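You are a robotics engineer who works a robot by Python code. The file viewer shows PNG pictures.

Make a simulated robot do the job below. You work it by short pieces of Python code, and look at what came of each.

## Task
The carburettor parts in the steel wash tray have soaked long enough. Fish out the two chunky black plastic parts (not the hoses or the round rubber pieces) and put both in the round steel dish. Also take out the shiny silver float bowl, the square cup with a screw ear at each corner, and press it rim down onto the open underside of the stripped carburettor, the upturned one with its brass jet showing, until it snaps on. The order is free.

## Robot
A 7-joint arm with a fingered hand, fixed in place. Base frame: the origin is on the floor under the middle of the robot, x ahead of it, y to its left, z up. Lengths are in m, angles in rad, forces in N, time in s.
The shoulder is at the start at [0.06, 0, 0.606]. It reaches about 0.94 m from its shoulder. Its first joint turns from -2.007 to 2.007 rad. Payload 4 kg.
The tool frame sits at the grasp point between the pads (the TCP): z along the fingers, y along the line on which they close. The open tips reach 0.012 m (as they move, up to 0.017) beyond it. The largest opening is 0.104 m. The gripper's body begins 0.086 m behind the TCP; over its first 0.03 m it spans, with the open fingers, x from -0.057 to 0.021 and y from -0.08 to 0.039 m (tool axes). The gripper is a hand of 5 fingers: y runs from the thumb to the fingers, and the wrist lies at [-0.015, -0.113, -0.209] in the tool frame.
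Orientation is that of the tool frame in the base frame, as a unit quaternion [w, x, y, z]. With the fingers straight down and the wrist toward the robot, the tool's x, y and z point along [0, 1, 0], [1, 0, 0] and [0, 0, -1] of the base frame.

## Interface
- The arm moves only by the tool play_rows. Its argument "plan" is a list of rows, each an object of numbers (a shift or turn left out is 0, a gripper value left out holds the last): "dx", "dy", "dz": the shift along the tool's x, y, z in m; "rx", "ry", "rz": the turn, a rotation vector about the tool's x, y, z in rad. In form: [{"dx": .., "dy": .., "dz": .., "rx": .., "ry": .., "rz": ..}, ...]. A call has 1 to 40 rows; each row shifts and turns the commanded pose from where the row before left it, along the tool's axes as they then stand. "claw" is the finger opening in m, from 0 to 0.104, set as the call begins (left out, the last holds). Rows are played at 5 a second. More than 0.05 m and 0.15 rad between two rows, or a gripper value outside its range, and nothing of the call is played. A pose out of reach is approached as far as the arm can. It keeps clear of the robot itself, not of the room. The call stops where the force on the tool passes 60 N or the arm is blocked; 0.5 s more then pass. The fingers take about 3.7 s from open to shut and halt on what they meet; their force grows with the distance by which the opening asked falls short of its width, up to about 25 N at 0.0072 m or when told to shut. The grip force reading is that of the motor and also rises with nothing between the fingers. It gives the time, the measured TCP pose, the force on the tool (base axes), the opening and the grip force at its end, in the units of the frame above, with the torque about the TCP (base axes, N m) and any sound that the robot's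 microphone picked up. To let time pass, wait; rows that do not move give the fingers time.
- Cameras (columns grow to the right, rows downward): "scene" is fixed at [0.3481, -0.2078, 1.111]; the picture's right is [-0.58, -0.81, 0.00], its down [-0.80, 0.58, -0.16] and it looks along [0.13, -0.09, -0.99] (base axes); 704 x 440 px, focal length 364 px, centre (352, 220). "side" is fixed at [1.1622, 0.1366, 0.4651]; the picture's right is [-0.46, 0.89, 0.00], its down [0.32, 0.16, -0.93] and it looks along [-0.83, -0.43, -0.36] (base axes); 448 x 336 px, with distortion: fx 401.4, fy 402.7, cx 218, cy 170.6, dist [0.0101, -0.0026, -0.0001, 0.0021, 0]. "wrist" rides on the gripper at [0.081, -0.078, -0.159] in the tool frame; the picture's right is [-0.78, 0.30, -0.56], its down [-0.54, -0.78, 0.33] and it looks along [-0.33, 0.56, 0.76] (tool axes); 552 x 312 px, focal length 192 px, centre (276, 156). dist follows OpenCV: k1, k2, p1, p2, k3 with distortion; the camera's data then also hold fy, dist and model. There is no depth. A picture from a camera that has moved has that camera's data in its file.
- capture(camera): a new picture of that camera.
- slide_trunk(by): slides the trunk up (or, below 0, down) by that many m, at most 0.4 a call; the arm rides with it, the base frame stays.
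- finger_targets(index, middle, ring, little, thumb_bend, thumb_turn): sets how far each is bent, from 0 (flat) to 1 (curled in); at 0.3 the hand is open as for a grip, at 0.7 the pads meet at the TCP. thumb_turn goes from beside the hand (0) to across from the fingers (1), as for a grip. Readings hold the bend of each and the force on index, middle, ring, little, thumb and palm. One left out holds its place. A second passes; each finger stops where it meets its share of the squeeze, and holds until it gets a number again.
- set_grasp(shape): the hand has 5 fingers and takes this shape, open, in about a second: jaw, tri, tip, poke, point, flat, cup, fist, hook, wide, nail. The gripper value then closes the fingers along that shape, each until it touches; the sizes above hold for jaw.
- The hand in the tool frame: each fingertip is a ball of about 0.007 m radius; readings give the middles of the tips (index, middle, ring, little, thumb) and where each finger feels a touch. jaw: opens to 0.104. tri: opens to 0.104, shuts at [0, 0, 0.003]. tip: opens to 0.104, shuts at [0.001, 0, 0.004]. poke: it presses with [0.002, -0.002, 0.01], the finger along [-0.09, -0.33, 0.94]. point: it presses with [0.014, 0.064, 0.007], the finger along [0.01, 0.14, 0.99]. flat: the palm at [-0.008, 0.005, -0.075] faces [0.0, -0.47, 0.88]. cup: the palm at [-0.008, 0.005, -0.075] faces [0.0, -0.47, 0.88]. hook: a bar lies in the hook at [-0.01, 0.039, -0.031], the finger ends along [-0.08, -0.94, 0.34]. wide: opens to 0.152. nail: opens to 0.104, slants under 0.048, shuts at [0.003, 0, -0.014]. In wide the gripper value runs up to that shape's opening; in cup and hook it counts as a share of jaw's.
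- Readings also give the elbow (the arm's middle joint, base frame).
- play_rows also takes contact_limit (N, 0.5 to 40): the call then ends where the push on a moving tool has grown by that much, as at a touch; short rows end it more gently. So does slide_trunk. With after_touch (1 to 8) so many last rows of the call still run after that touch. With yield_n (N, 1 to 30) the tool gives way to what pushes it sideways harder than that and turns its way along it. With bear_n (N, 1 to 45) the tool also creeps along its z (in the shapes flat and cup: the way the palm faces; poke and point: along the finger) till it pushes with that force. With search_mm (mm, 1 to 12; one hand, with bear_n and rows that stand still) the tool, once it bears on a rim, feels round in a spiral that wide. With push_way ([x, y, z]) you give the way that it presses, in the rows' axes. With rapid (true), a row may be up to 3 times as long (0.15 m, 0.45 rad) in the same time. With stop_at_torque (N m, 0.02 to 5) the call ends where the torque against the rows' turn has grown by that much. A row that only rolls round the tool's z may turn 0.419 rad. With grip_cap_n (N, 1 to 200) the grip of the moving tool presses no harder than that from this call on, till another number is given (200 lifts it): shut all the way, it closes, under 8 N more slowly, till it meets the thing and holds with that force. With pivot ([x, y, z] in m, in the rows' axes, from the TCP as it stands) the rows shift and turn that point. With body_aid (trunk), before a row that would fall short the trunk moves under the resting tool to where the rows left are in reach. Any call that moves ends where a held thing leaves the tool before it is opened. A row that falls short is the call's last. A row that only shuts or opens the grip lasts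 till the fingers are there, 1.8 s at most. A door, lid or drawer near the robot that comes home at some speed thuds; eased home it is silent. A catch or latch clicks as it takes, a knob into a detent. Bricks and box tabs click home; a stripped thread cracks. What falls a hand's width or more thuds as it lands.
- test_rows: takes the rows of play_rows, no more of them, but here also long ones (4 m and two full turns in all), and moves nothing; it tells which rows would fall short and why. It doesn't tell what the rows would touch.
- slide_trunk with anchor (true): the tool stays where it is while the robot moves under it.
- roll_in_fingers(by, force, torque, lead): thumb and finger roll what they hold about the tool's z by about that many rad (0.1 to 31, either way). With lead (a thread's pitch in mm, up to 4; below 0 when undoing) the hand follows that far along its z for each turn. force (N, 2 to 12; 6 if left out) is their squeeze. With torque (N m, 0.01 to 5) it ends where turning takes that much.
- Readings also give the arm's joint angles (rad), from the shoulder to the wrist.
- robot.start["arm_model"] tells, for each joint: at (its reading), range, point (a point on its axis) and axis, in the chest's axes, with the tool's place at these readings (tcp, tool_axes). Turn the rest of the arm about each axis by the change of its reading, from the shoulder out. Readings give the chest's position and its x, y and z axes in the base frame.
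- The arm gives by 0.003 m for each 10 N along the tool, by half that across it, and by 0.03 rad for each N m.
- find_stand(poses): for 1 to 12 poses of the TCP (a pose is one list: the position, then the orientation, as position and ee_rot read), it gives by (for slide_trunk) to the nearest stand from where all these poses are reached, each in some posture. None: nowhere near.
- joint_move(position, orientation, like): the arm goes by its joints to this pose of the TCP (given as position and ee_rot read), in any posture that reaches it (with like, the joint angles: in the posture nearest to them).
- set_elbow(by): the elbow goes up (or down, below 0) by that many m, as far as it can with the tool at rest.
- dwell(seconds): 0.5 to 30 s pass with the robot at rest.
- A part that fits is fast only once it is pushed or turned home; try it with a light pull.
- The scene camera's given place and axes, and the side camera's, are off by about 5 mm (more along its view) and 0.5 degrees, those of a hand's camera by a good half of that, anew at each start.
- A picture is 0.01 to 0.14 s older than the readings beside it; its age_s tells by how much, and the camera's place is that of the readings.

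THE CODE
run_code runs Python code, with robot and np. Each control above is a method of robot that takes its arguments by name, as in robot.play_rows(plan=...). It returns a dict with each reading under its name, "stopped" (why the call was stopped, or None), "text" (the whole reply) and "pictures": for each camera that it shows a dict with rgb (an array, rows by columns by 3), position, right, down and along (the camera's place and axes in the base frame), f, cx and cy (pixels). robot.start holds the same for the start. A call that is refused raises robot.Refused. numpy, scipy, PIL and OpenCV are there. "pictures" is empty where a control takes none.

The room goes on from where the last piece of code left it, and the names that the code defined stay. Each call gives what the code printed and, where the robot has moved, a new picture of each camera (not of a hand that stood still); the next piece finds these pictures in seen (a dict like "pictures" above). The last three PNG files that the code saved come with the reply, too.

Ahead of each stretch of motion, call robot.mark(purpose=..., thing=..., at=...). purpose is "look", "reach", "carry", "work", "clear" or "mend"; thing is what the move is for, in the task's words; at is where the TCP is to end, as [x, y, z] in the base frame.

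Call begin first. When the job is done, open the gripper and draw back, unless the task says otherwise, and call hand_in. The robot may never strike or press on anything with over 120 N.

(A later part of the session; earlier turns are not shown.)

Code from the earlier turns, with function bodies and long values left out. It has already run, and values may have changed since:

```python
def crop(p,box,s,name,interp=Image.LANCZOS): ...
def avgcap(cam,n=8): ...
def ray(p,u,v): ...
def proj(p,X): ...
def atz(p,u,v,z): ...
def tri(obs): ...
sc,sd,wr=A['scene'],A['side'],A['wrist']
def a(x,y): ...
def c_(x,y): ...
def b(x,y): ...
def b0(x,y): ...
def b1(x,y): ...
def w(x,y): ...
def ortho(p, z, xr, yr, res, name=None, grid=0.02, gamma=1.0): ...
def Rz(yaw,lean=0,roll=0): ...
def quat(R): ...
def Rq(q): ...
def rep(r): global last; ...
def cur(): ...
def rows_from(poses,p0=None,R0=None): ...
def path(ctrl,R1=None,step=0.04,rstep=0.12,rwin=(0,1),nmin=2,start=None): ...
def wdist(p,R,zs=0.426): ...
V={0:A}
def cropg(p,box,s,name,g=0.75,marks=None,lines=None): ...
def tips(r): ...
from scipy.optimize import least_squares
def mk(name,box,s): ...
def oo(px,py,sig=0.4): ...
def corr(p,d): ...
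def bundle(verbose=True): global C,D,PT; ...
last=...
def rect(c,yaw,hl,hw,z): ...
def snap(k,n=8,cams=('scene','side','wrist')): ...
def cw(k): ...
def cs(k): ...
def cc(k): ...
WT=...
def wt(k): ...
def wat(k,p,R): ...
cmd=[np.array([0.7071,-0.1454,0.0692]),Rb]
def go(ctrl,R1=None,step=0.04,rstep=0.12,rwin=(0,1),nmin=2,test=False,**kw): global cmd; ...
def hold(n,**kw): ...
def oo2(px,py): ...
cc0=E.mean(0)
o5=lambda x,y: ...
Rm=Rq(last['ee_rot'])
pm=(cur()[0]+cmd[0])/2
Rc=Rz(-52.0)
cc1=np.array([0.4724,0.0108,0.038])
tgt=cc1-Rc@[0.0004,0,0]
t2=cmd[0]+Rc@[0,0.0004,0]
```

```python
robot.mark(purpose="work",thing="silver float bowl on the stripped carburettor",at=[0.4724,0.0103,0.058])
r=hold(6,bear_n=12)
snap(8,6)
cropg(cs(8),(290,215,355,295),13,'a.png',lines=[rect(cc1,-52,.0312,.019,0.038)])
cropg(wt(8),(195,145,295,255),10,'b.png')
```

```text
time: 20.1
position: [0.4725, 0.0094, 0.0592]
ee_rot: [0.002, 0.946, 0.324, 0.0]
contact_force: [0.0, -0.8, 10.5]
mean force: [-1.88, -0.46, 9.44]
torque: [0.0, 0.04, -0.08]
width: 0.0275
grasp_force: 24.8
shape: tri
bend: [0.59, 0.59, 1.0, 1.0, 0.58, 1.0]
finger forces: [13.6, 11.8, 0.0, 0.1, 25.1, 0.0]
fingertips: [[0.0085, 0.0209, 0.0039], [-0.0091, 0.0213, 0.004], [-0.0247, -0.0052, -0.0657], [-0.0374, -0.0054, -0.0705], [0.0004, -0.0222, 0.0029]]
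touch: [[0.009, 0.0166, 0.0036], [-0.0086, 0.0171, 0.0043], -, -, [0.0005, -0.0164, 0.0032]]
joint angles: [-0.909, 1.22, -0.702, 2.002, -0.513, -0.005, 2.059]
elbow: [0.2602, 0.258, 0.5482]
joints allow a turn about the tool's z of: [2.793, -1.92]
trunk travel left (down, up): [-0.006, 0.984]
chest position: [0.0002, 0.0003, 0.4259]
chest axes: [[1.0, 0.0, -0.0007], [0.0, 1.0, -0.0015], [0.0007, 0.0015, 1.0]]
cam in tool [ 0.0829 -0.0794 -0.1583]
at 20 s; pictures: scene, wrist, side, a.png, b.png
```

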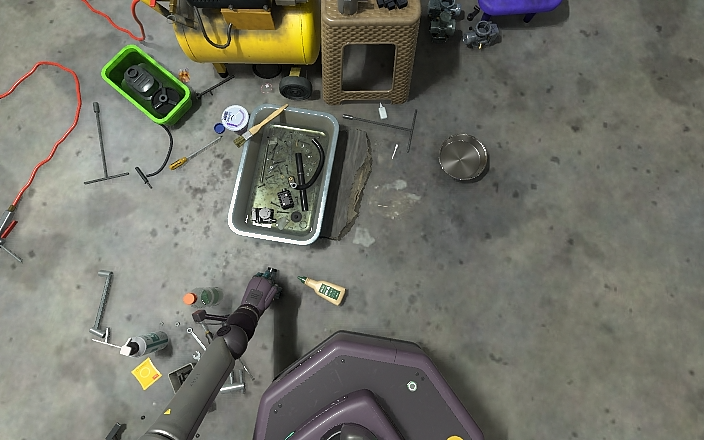

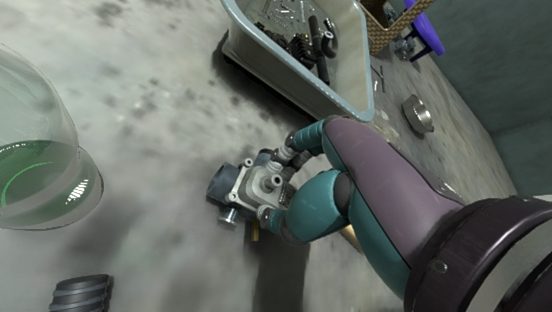

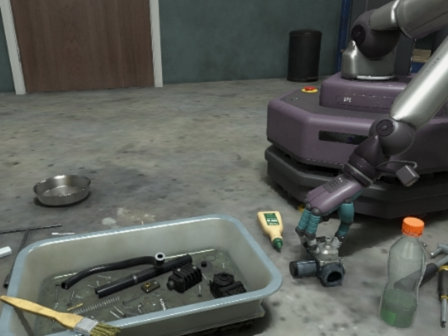

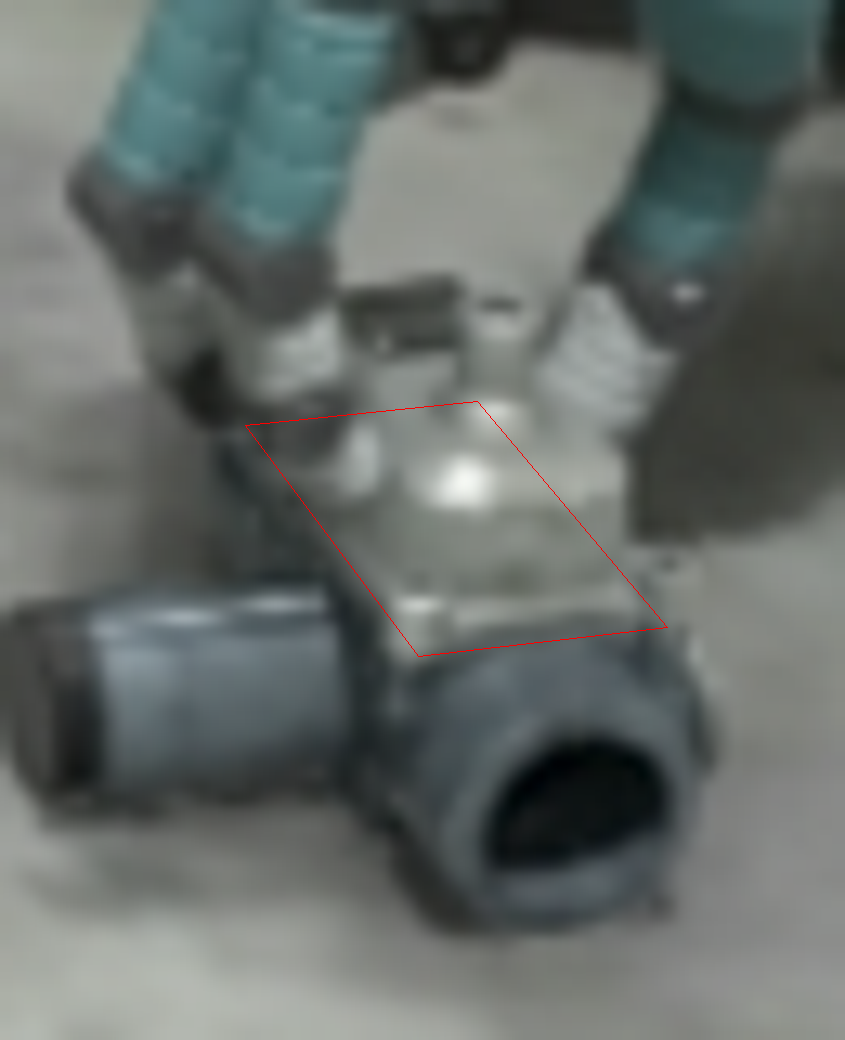

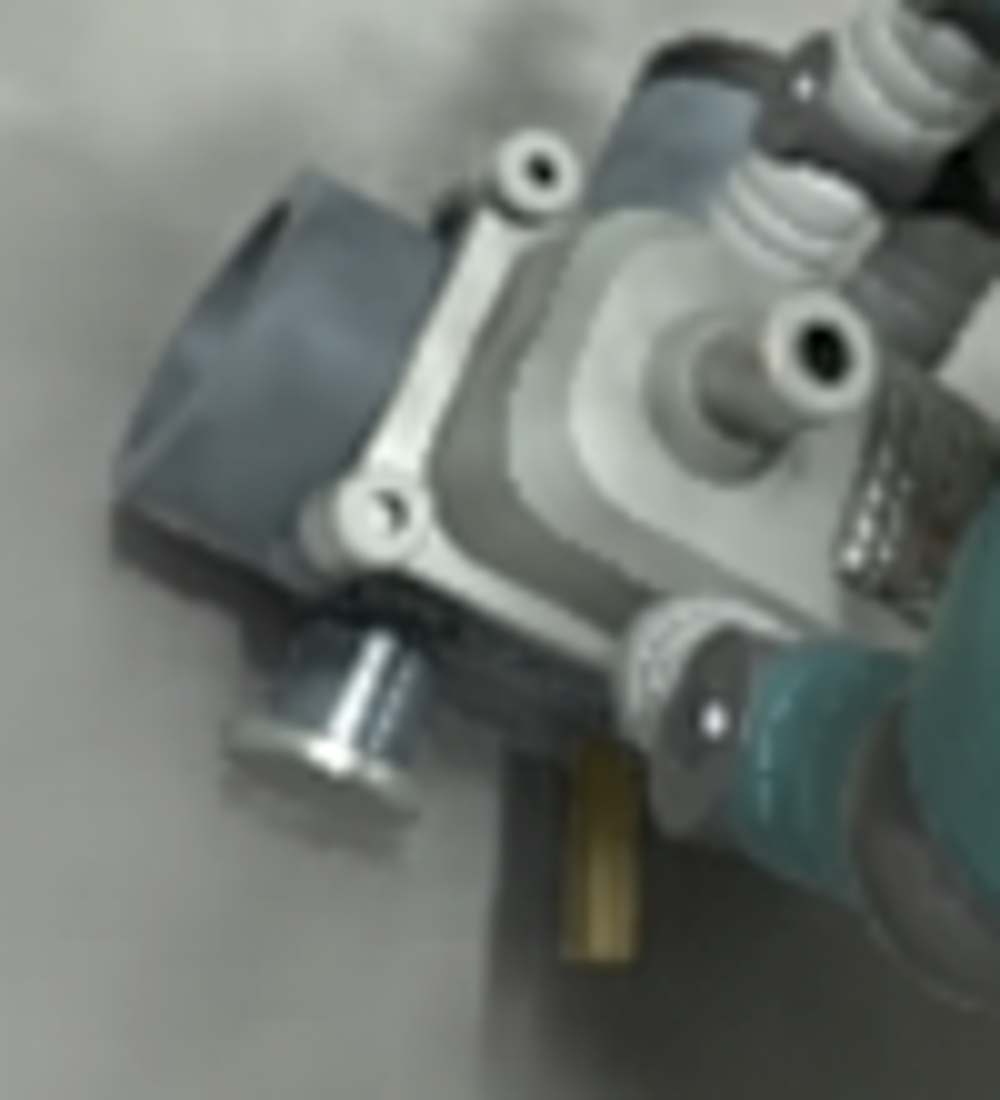

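```python
r=rep(robot.play_rows(plan=[{'dz':-0.0022}]*3+[{'dz':0.}]*3))
snap(9,6)
cropg(cs(9),(290,215,355,295),13,'a.png',lines=[rect(cc1,-52,.0312,.019,0.038)])
cropg(wt(9),(195,145,295,255),10,'b.png')
```

```text
time: 21.4
position: [0.4711, 0.0109, 0.0595]
ee_rot: [0.002, 0.946, 0.325, -0.001]
contact_force: [0.6, 0.2, -3.5]
mean force: [0.25, -0.48, -2.14]
torque: [0.05, 0.07, 0.0]
width: 0.0274
grasp_force: 25.0
shape: tri
bend: [0.59, 0.59, 1.0, 1.0, 0.58, 1.0]
finger forces: [12.1, 10.9, 0.0, 0.0, 23.3, 0.0]
fingertips: [[0.0085, 0.0209, 0.0039], [-0.0083, 0.0224, 0.0027], [-0.0247, -0.0052, -0.0657], [-0.0374, -0.0054, -0.0705], [0.0004, -0.0213, 0.0016]]
touch: [[0.0091, 0.0175, 0.0037], [-0.0087, 0.0174, 0.0036], -, -, [0.0002, -0.0172, 0.0027]]
joint angles: [-0.913, 1.216, -0.702, 2.007, -0.511, -0.009, 2.054]
elbow: [0.2586, 0.2604, 0.5462]
joints allow a turn about the tool's z of: [2.793, -2.094]
trunk travel left (down, up): [-0.006, 0.984]
chest position: [0.0006, 0.0003, 0.4258]
chest axes: [[1.0, 0.0001, -0.0015], [-0.0001, 1.0, -0.0015], [0.0015, 0.0015, 1.0]]
cam in tool [ 0.0821 -0.0787 -0.1591]
at 21 s; pictures: scene, wrist, side, a.png, b.png
```

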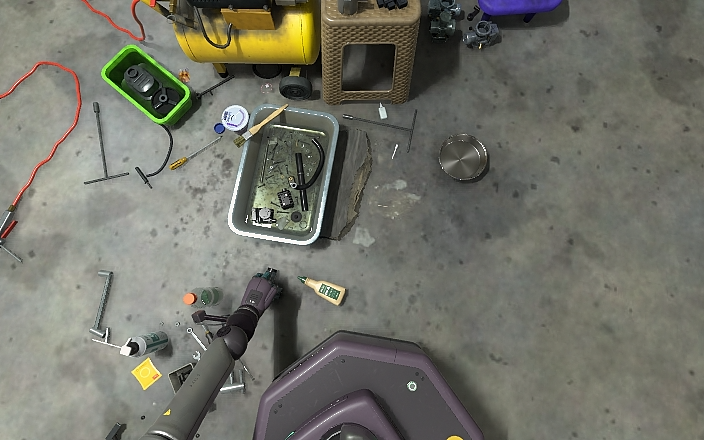

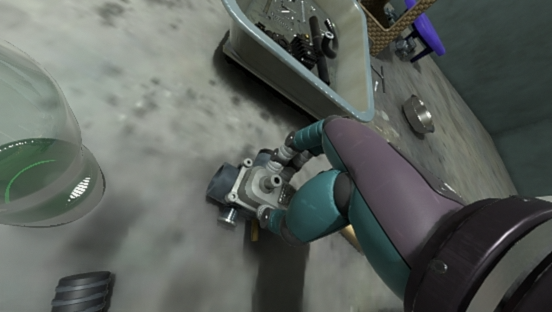

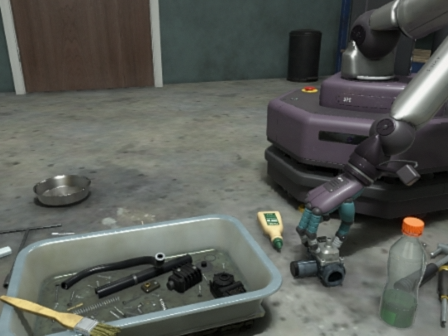

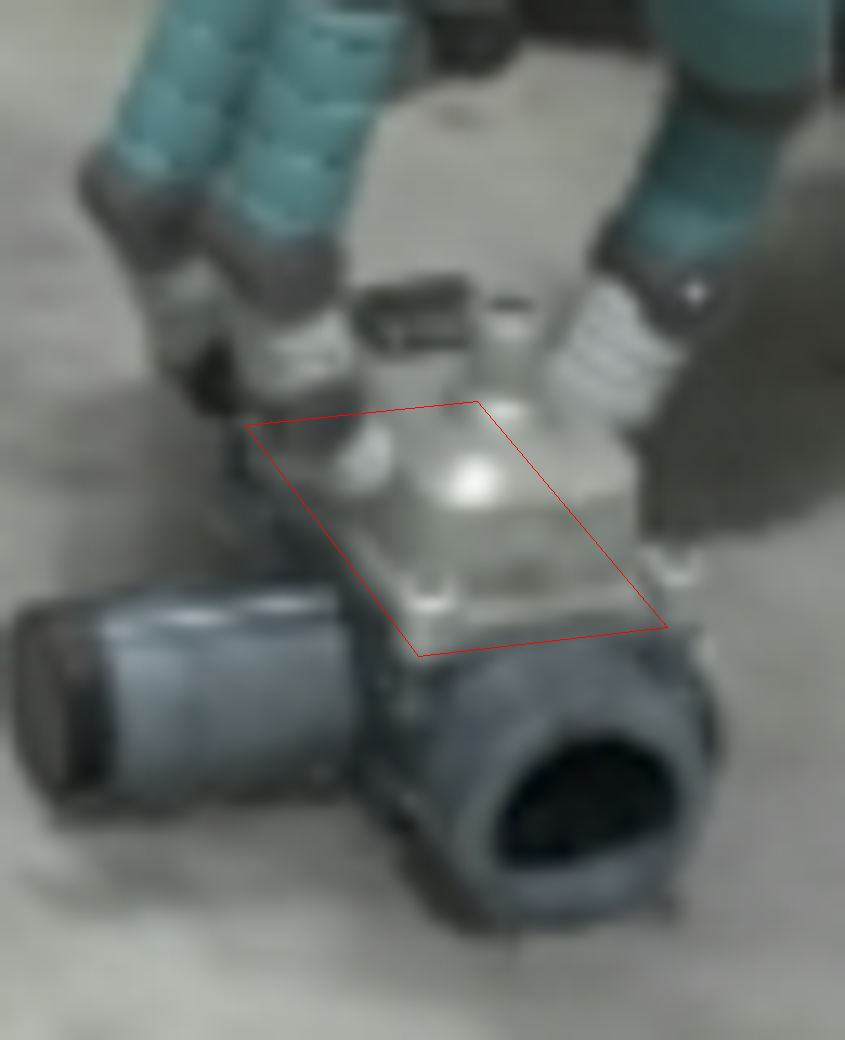

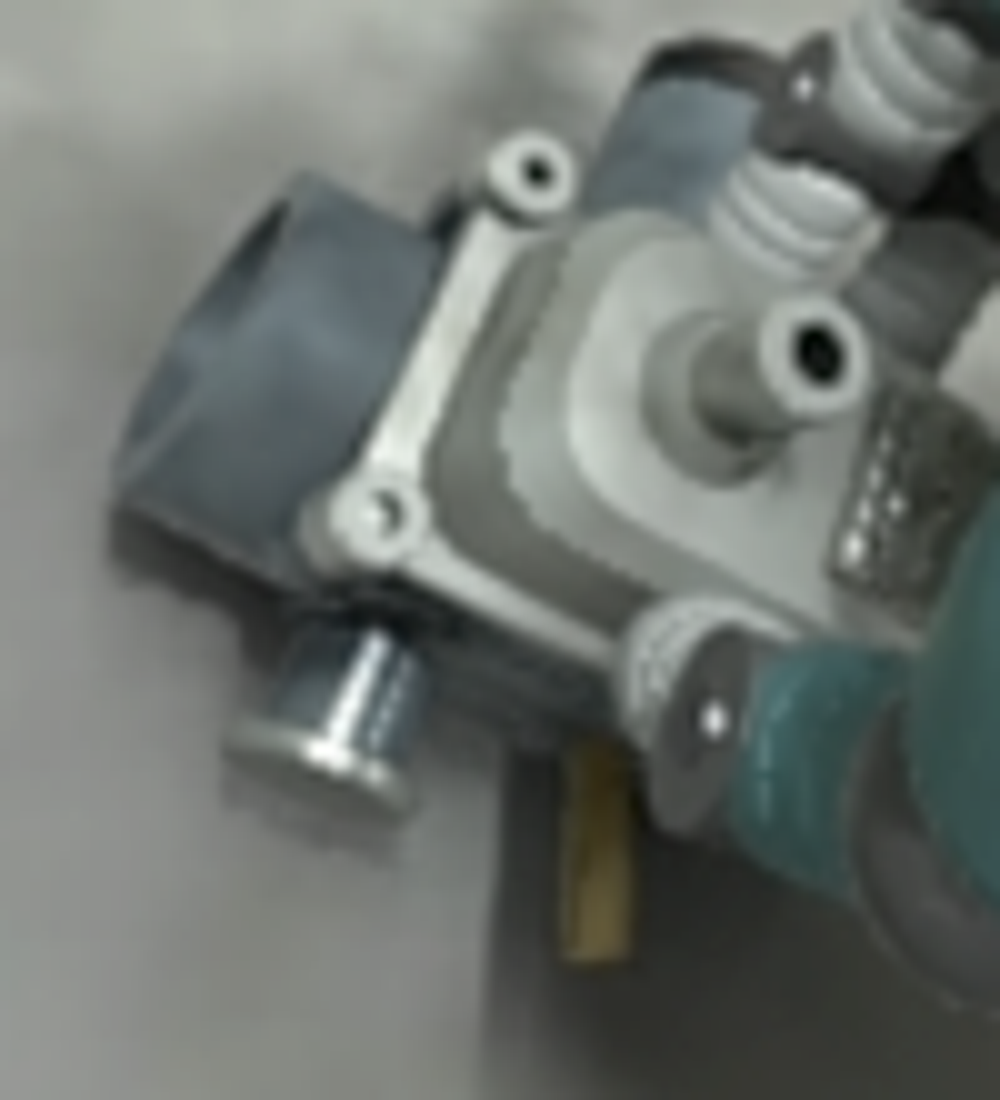

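```python
w4=wat(4,*V[4]['cmd']);w3=wat(3,*V[3]['cmd']);w5=wat(5,pm,Rm)
ortho(w4,0.055,(0.60,0.71),(-0.225,-0.06),0.00015,'a.png',gamma=0.55,grid=0.01)
cropg(w5,(225,35,325,110),11,'b.png',g=0.55)
cropg(w4,(165,175,345,312),6,'c.png',g=0.55)
```

```text
at 21 s; pictures: a.png, b.png, c.png
```

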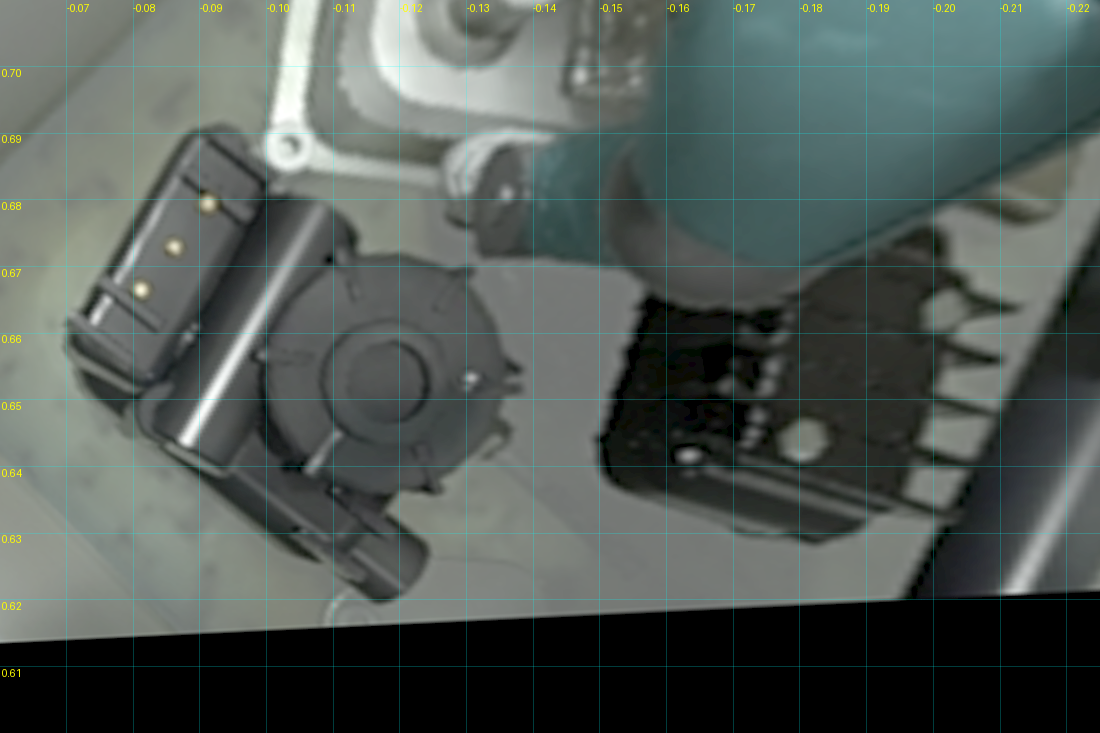

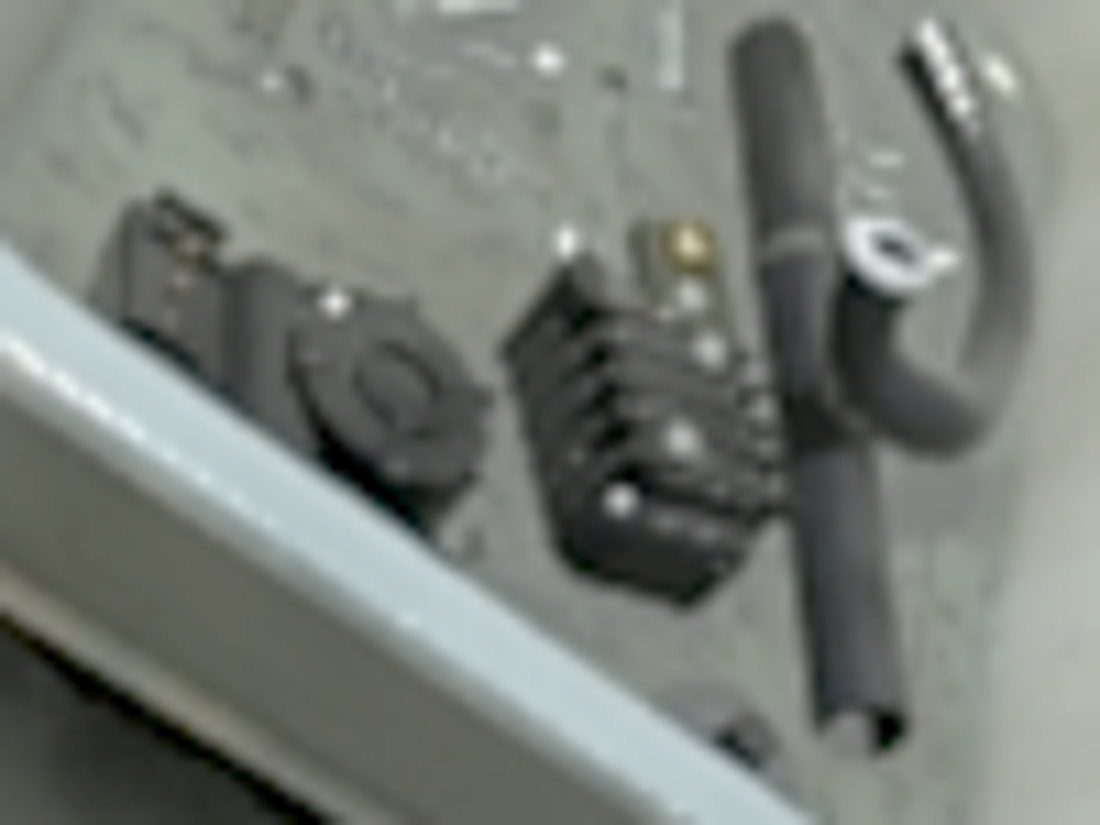

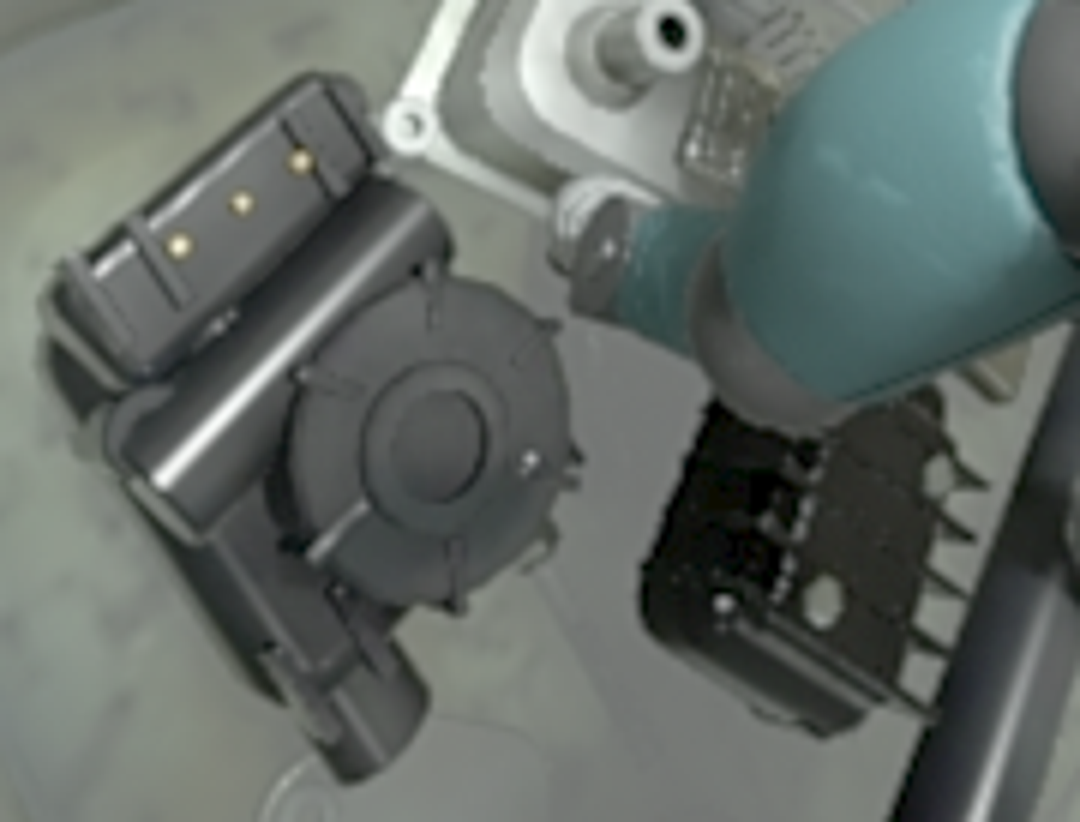

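```python
cropg(cs(9),(155,250,265,320),10,'a.png',g=0.5)
ortho(cc(9),0.055,(0.56,0.72),(-0.26,-0.02),0.0002,'b.png',gamma=0.6,grid=0.01)
ortho(w3,0.052,(0.60,0.71),(-0.245,-0.06),0.00016,'c.png',gamma=0.5,grid=0.01)
```

```text
at 21 s; pictures: a.png, b.png, c.png
```

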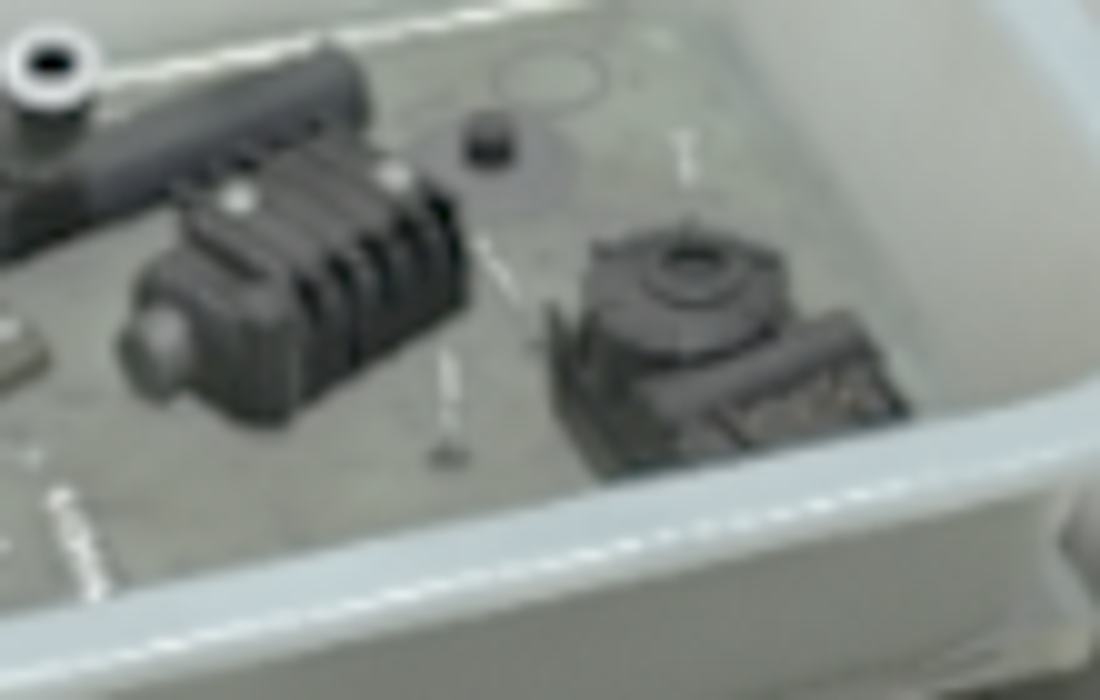

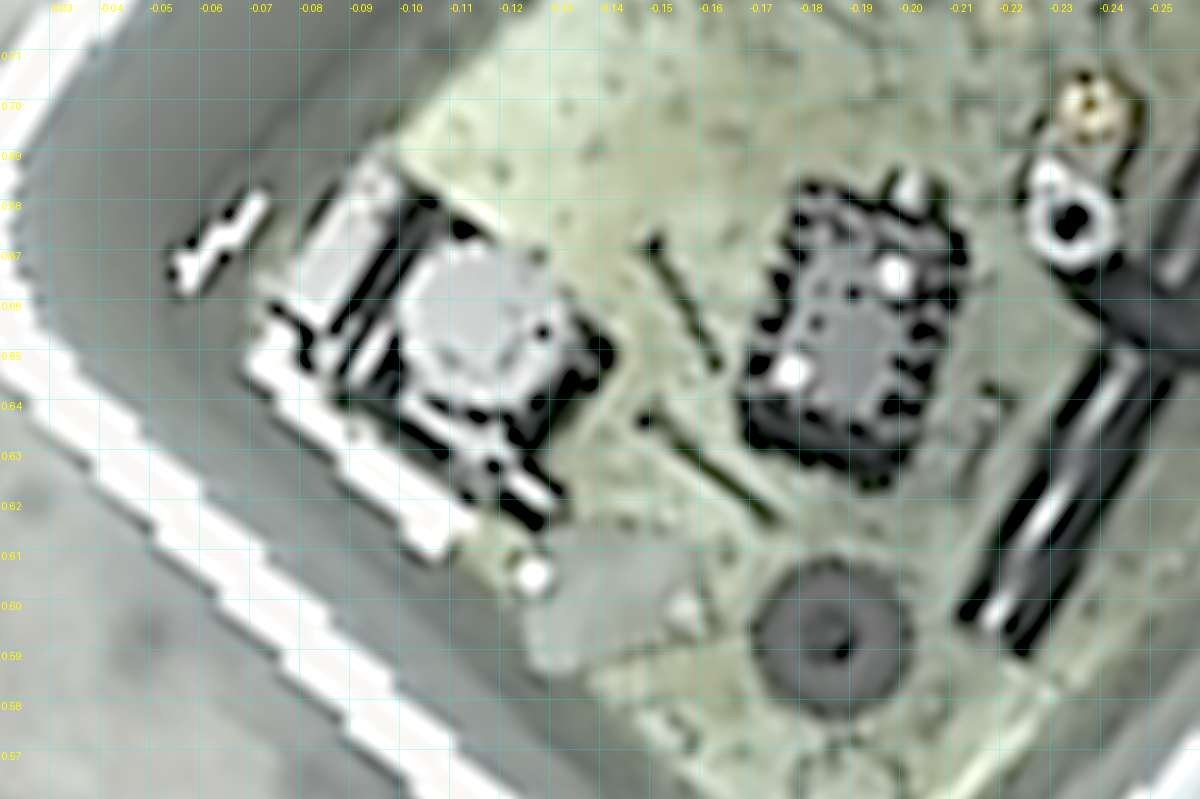

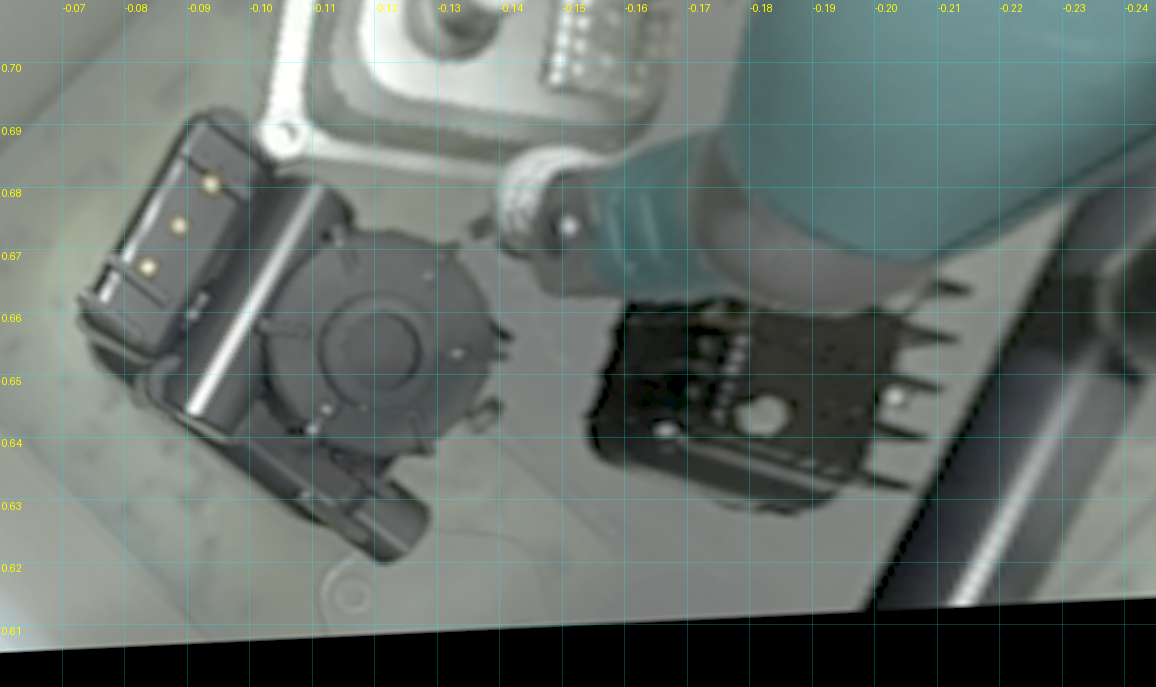

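```python
def plane_of(cam,pts):
    (o,d1),(o,d2)=ray(cam,*pts[0]),ray(cam,*pts[1]);n=np.cross(d1,d2);n/=np.linalg.norm(n);return n,n@o
# thumb outline in the tool frame from the side camera
def intool(k,cam,uv,x=0.0,pose=None):
    p,R=pose if pose else (np.array(V[k]['r']['position']),Rq(V[k]['r']['ee_rot']))
    o,d=ray(cam,*uv);o=R.T@(o-p);d=R.T@d;return (o+d*(x-o[0])/d[0]).round(4)
for n,q in [('tip',(640,374)),('IP',(660,265)),('MCP',(670,115))]: print('open .05',n,intool(2,cs(2),(140+q[0]/9,200+q[1]/9)))
for n,q in [('IP',(545,325)),('IPout',(592,325)),('MCP',(592,200)),('MCPout',(642,205)),('baseout',(657,80))]: print('open .031',n,intool(5,cs(5),(275+q[0]/8,170+q[1]/8)))
for n,q in [('PIP',(405,398)),('DIP',(430,525))]: print('index',n,intool(2,cs(2),(140+q[0]/9,200+q[1]/9),x=0.01))
ang=np.radians(-43.0);nn=np.array([np.cos(ang),np.sin(ang),0]);tt=np.array([-nn[1],nn[0],0])
def wl(d,z): return np.array([nn*d+tt*s+[0,0,z] for s in np.linspace(0.26,0.40,5)])
LL=[wl(0.499,0.093),wl(0.510,0.03),wl(0.487,0.093)]
cropg(w3,(30,130,300,312),4,'a.png',lines=LL,g=0.8)
cropg(cs(9),(190,205,290,315),9,'b.png',lines=LL,g=0.8)
cropg(w5,(190,20,330,140),7,'c.png',lines=LL,g=0.8)
```

```text
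open .05 tip [ 0.     -0.0336  0.0033]
open .05 IP [ 0.     -0.0399 -0.0158]
open .05 MCP [ 0.     -0.0433 -0.0442]
open .031 IP [ 0.    -0.031 -0.015]
open .031 IPout [ 0.     -0.0428 -0.014 ]
open .031 MCP [ 0.     -0.0386 -0.0462]
open .031 MCPout [ 0.     -0.0512 -0.044 ]
open .031 baseout [ 0.     -0.0506 -0.0751]
index PIP [ 0.01    0.0427 -0.0326]
index DIP [ 0.01    0.0376 -0.0066]
at 21 s; pictures: a.png, b.png, c.png
```

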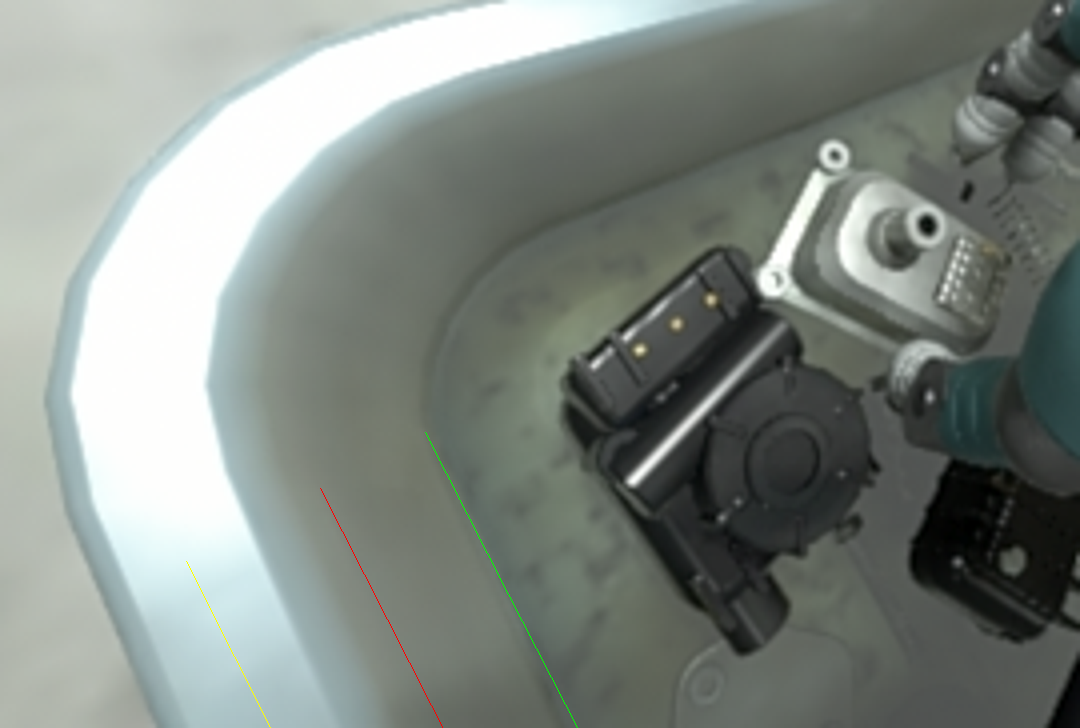

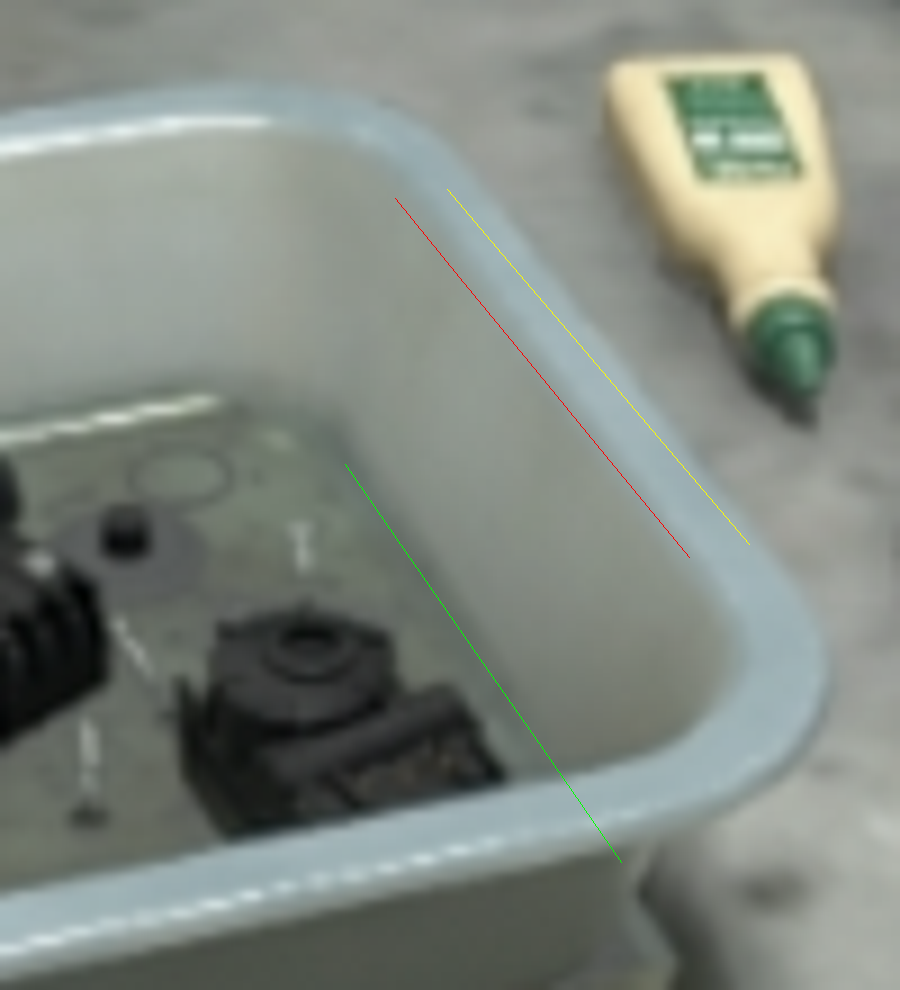

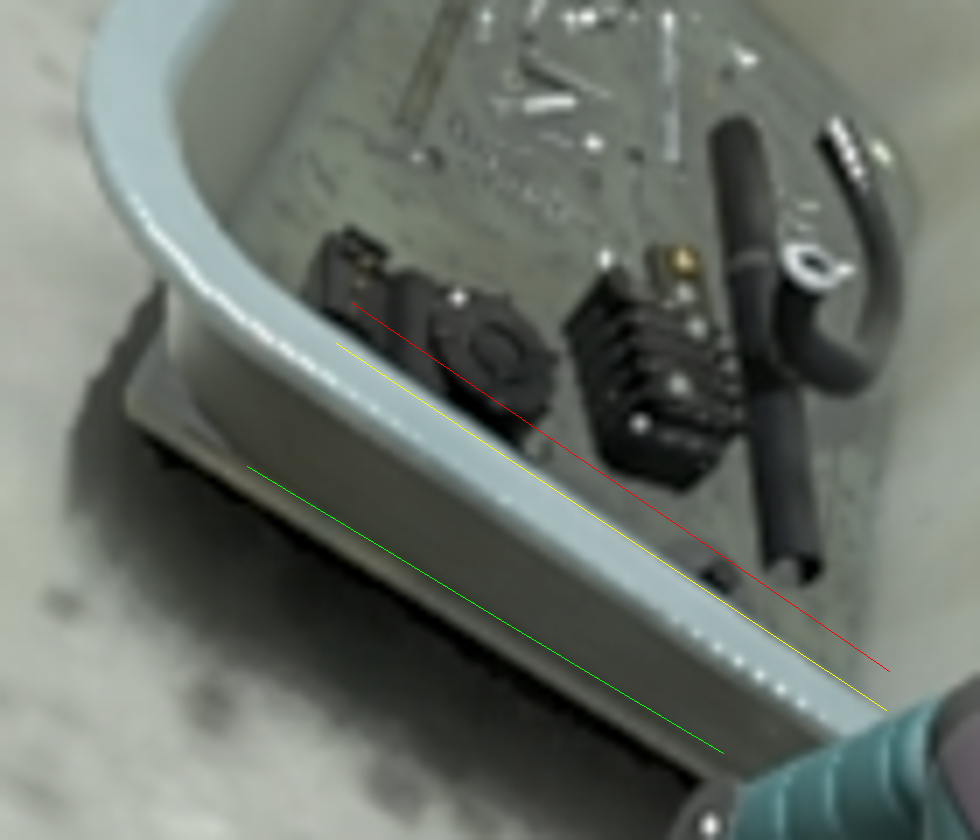

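```python
def circ(c,r,z): t=np.linspace(0,2*np.pi,60);return np.stack([c[0]+r*np.cos(t),c[1]+r*np.sin(t),np.full(60,z)],1)
rim_sc=[(385,145),(268,160),(175,255),(142,385),(175,480),(355,595),(495,575),(585,490),(618,380),(603,280),(545,205)]
flo_sc=[(240,237),(375,207),(490,270),(520,305),(545,360),(540,450),(470,550)]
def fitc(pts,z):
    P=np.array([atz(C['sc'],425+x/10,120+y/10,z)[:2] for x,y in pts]);so=least_squares(lambda q:np.linalg.norm(P-q[:2],axis=1)-q[2],[.45,-.7,.07]);return so.x.round(4)
print(fitc(rim_sc,0.036),fitc(flo_sc,0.003),atz(C['sc'],460,159.9,0.002))
dc=np.array([0.452,-0.711])
cropg(C['sd'],(20,160,110,220),10,'a.png',lines=[circ(dc,0.075,0.036),circ(dc,0.062,0.002)])
cropg(w5,(370,90,430,150),14,'b.png',lines=[circ(dc,0.075,0.036),circ(dc,0.062,0.002)])
cmd=[np.array([0.4714,0.0108,0.0605]),Rc]
er=(dc-[0.06,0])/np.linalg.norm(dc-[0.06,0]);el=np.array([-er[1],er[0]]);print(np.degrees(np.arctan2(er[1],er[0])))
def tst(poses): return robot.test_rows(plan=rows_from(poses,*cmd))['text']
for yaw in(-65,):
  for lean in (5,10,14,18,22):
    p=np.r_[dc-0.005*er,0.026];R=Rz(yaw,lean)
    print(yaw,lean,round(wdist(p,R),4),tst([([.471,.011,.16],Rc),([.654,-.106,.16],Rz(-36)),(np.r_[p[:2],0.12],R),(p,R)])[:330])
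```

```text
[ 0.4533 -0.713   0.074 ] [ 0.4551 -0.7156  0.0623] [ 0.45394794 -0.71386754  0.002     ]
-61.130463572518174
-65 5 0.7049 every row is in reach
fingertips at the last pose, as now bent (base frame): [[0.468, -0.722, 0.028], [0.453, -0.731, 0.029], [0.424, -0.707, 0.094], [0.413, -0.711, 0.099], [0.442, -0.687, 0.026]]
-65 10 0.6925 every row is in reach
fingertips at the last pose, as now bent (base frame): [[0.469, -0.722, 0.029], [0.453, -0.731, 0.031], [0.422, -0.702, 0.093], [0.41, -0.706, 0.098], [0.442, -0.688, 0.024]]
-65 14 0.684 every row is in reach
fingertips at the last pose, as now bent (base frame): [[0.469, -0.722, 0.031], [0.453, -0.731, 0.032], [0.42, -0.699, 0.092], [0.408, -0.702, 0.096], [0.443, -0.688, 0.022]]
-65 18 0.6768 every row is in reach
fingertips at the last pose, as now bent (base frame): [[0.468, -0.722, 0.032], [0.452, -0.73, 0.034], [0.418, -0.695, 0.09], [0.406, -0.697, 0.094], [0.443, -0.689, 0.021]]
-65 22 0.671 every row is in reach
fingertips at the last pose, as now bent (base frame): [[0.468, -0.722, 0.034], [0.452, -0.73, 0.035], [0.416, -0.691, 0.088], [0.404, -0.693, 0.092], [0.443, -0.689, 0.02]]
at 21 s; pictures: scene, wrist, side, a.png, b.png
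```

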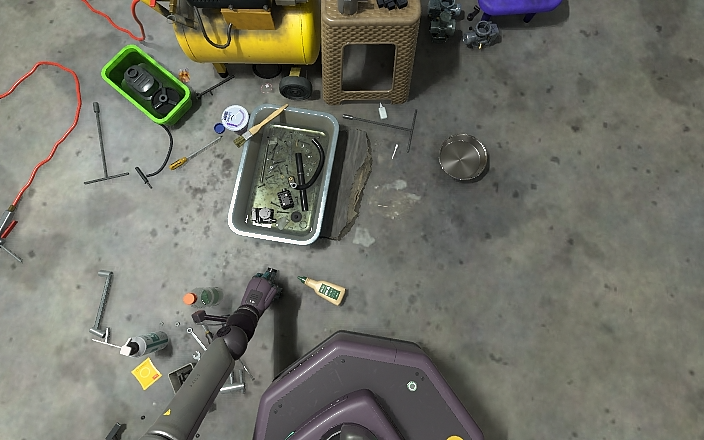

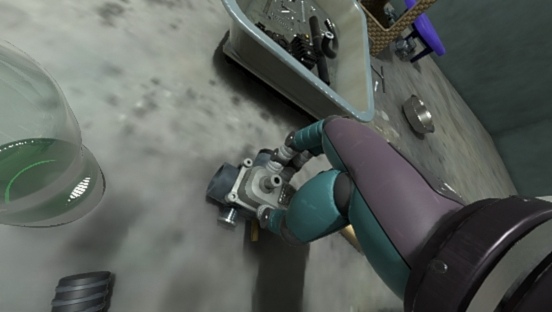

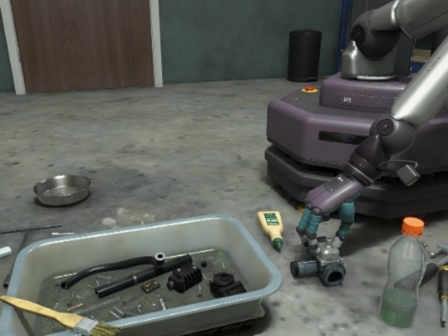

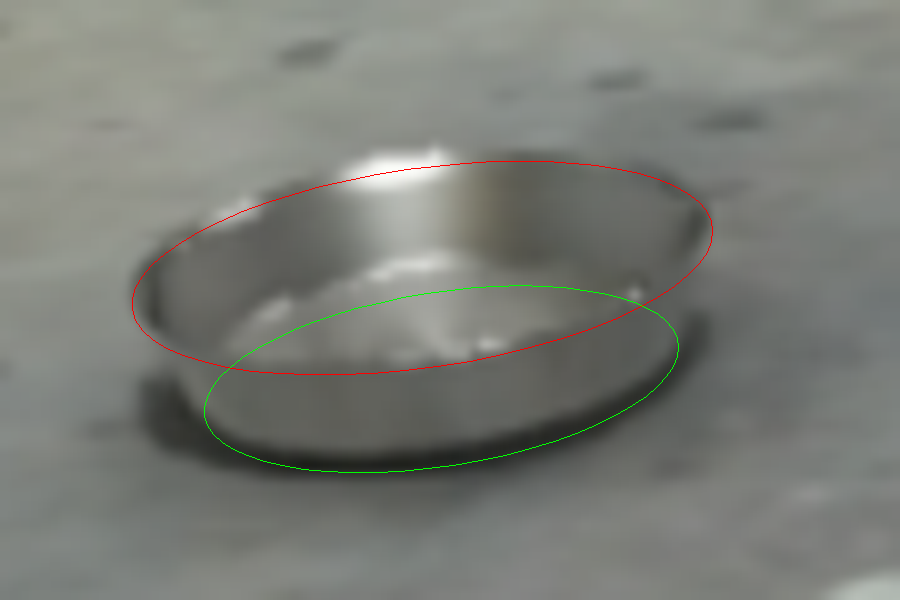

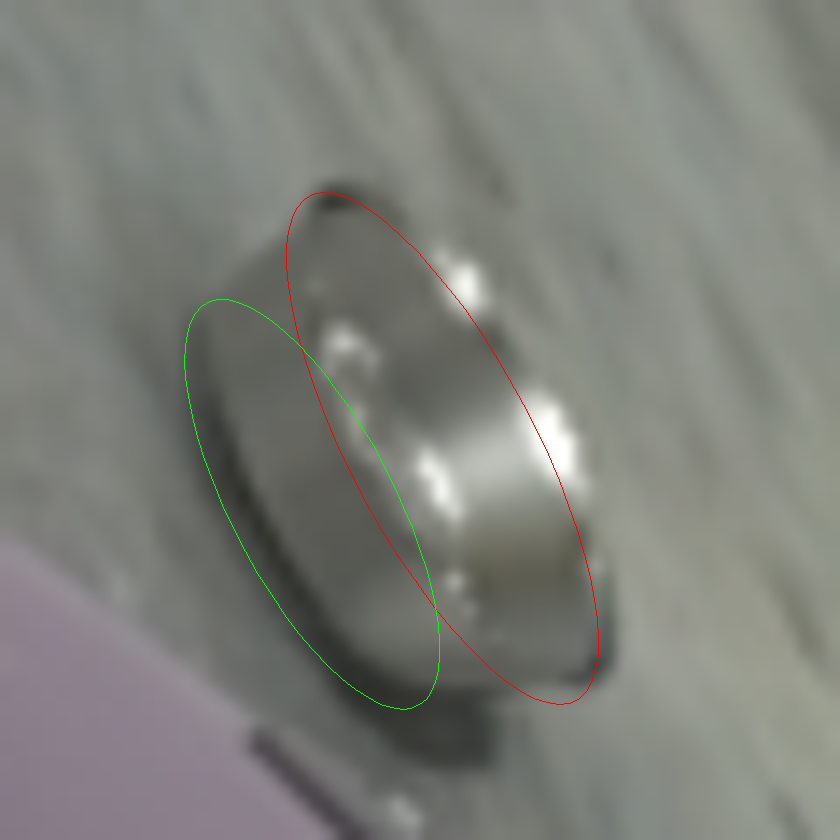

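```python
robot.mark(purpose="clear",thing="silver float bowl",at=[0.4714,0.0108,0.059])
r=rep(robot.play_rows(plan=[{'dz':0.0012}]+[{'dz':0.}]*4,claw=0.054))
cmd=[np.array([0.4714,0.0108,0.0593]),Rc]
uu=np.array([np.cos(np.radians(-36.5)),np.sin(np.radians(-36.5)),0]);vv=np.array([-uu[1],uu[0],0])
g2=0.5905*uu+0.304*vv+[0,0,0.045];R2g=Rz(-36.5,-3)
robot.mark(purpose="reach",thing="first chunky black plastic part",at=[float(x) for x in g2])
h=g2+0.006*uu
if r['width']>0.048:
    r=go([[0.4714,0.0108,0.17],[0.50,-0.01,0.18],[h[0],h[1],0.19],[h[0],h[1],0.10]],R2g,step=0.035,rwin=(0.15,0.9))
    print(path.ps.round(3))
    snap(10,8);V[10]['cmd']=list(cmd)
    b2c=0.5885*uu+0.3067*vv
    L2=[rect(b2c,-36.5,.031,.021,0.05),rect(b2c,-36.5,.031,.021,0.025)]
    cropg(wat(10,*cmd),(160,120,320,290),6,'a.png',lines=L2,g=0.6)
    cropg(cs(10),(290,215,355,295),13,'b.png',lines=[rect(cc1,-52,.0312,.019,0.038)])
    cropg(cs(10),(170,190,290,320),8,'c.png',lines=L2,marks=tips(last))
```

```text
time: 23.0
position: [0.4714, 0.0105, 0.0598]
ee_rot: [0.003, 0.946, 0.325, 0.0]
contact_force: [0.4, -0.8, -0.4]
mean force: [0.02, 0.0, -0.17]
torque: [0.0, -0.01, 0.01]
width: 0.0546
grasp_force: 0.1
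shape: tri
bend: [0.49, 0.49, 0.95, 0.97, 0.49, 1.0]
finger forces: [0.1, 0.0, 0.1, 0.1, 0.0, 0.2]
fingertips: [[0.0091, 0.0334, 0.0043], [-0.0088, 0.0345, 0.0042], [-0.0249, -0.0072, -0.0562], [-0.0369, -0.0082, -0.0641], [-0.0003, -0.0348, 0.0033]]
joint angles: [-0.913, 1.216, -0.703, 2.007, -0.511, -0.007, 2.054]
elbow: [0.2586, 0.2604, 0.5462]
joints allow a turn about the tool's z of: [2.793, -2.094]
trunk travel left (down, up): [-0.006, 0.984]
chest position: [0.0005, 0.0003, 0.4258]
chest axes: [[1.0, 0.0, -0.0013], [0.0, 1.0, -0.0015], [0.0013, 0.0015, 1.0]]
time: 26.0
position: [0.6634, -0.1103, 0.1014]
ee_rot: [-0.021, 0.892, 0.451, -0.013]
contact_force: [0.3, -0.3, -0.1]
torque: [-0.01, 0.01, 0.01]
width: 0.0546
grasp_force: 0.2
shape: tri
bend: [0.49, 0.49, 0.95, 0.96, 0.49, 1.0]
finger forces: [0.0, 0.0, 0.0, 0.1, 0.0, 0.1]
fingertips: [[0.0091, 0.0334, 0.0043], [-0.0088, 0.0345, 0.0042], [-0.0249, -0.0072, -0.0562], [-0.0357, -0.0083, -0.0629], [-0.0003, -0.0348, 0.0033]]
joint angles: [-0.04, 1.075, -0.236, 1.442, -0.752, 0.187, 1.325]
elbow: [0.3676, 0.0137, 0.5934]
joints allow a turn about the tool's z of: [1.745, -2.443]
trunk travel left (down, up): [-0.006, 0.984]
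chest position: [0.0008, -0.0001, 0.4256]
chest axes: [[1.0, -0.0001, -0.0021], [0.0, 1.0, -0.0005], [0.0021, 0.0005, 1.0]]
resid mm [3.1 0.1 1.4] deg [-0.3   0.    0.15]
[[ 0.472  0.011  0.07 ]
 [ 0.473  0.01   0.091]
 [ 0.479  0.005  0.123]
 [ 0.497 -0.006  0.149]
 [ 0.522 -0.022  0.163]
 [ 0.549 -0.04   0.168]
 [ 0.577 -0.058  0.168]
 [ 0.605 -0.075  0.162]
 [ 0.631 -0.092  0.151]
 [ 0.652 -0.105  0.13 ]
 [ 0.659 -0.11   0.11 ]
 [ 0.66  -0.11   0.1  ]]
cam in tool [ 0.0823 -0.0787 -0.1592]
at 26 s; pictures: scene, wrist, side, a.png, b.png, c.png
```

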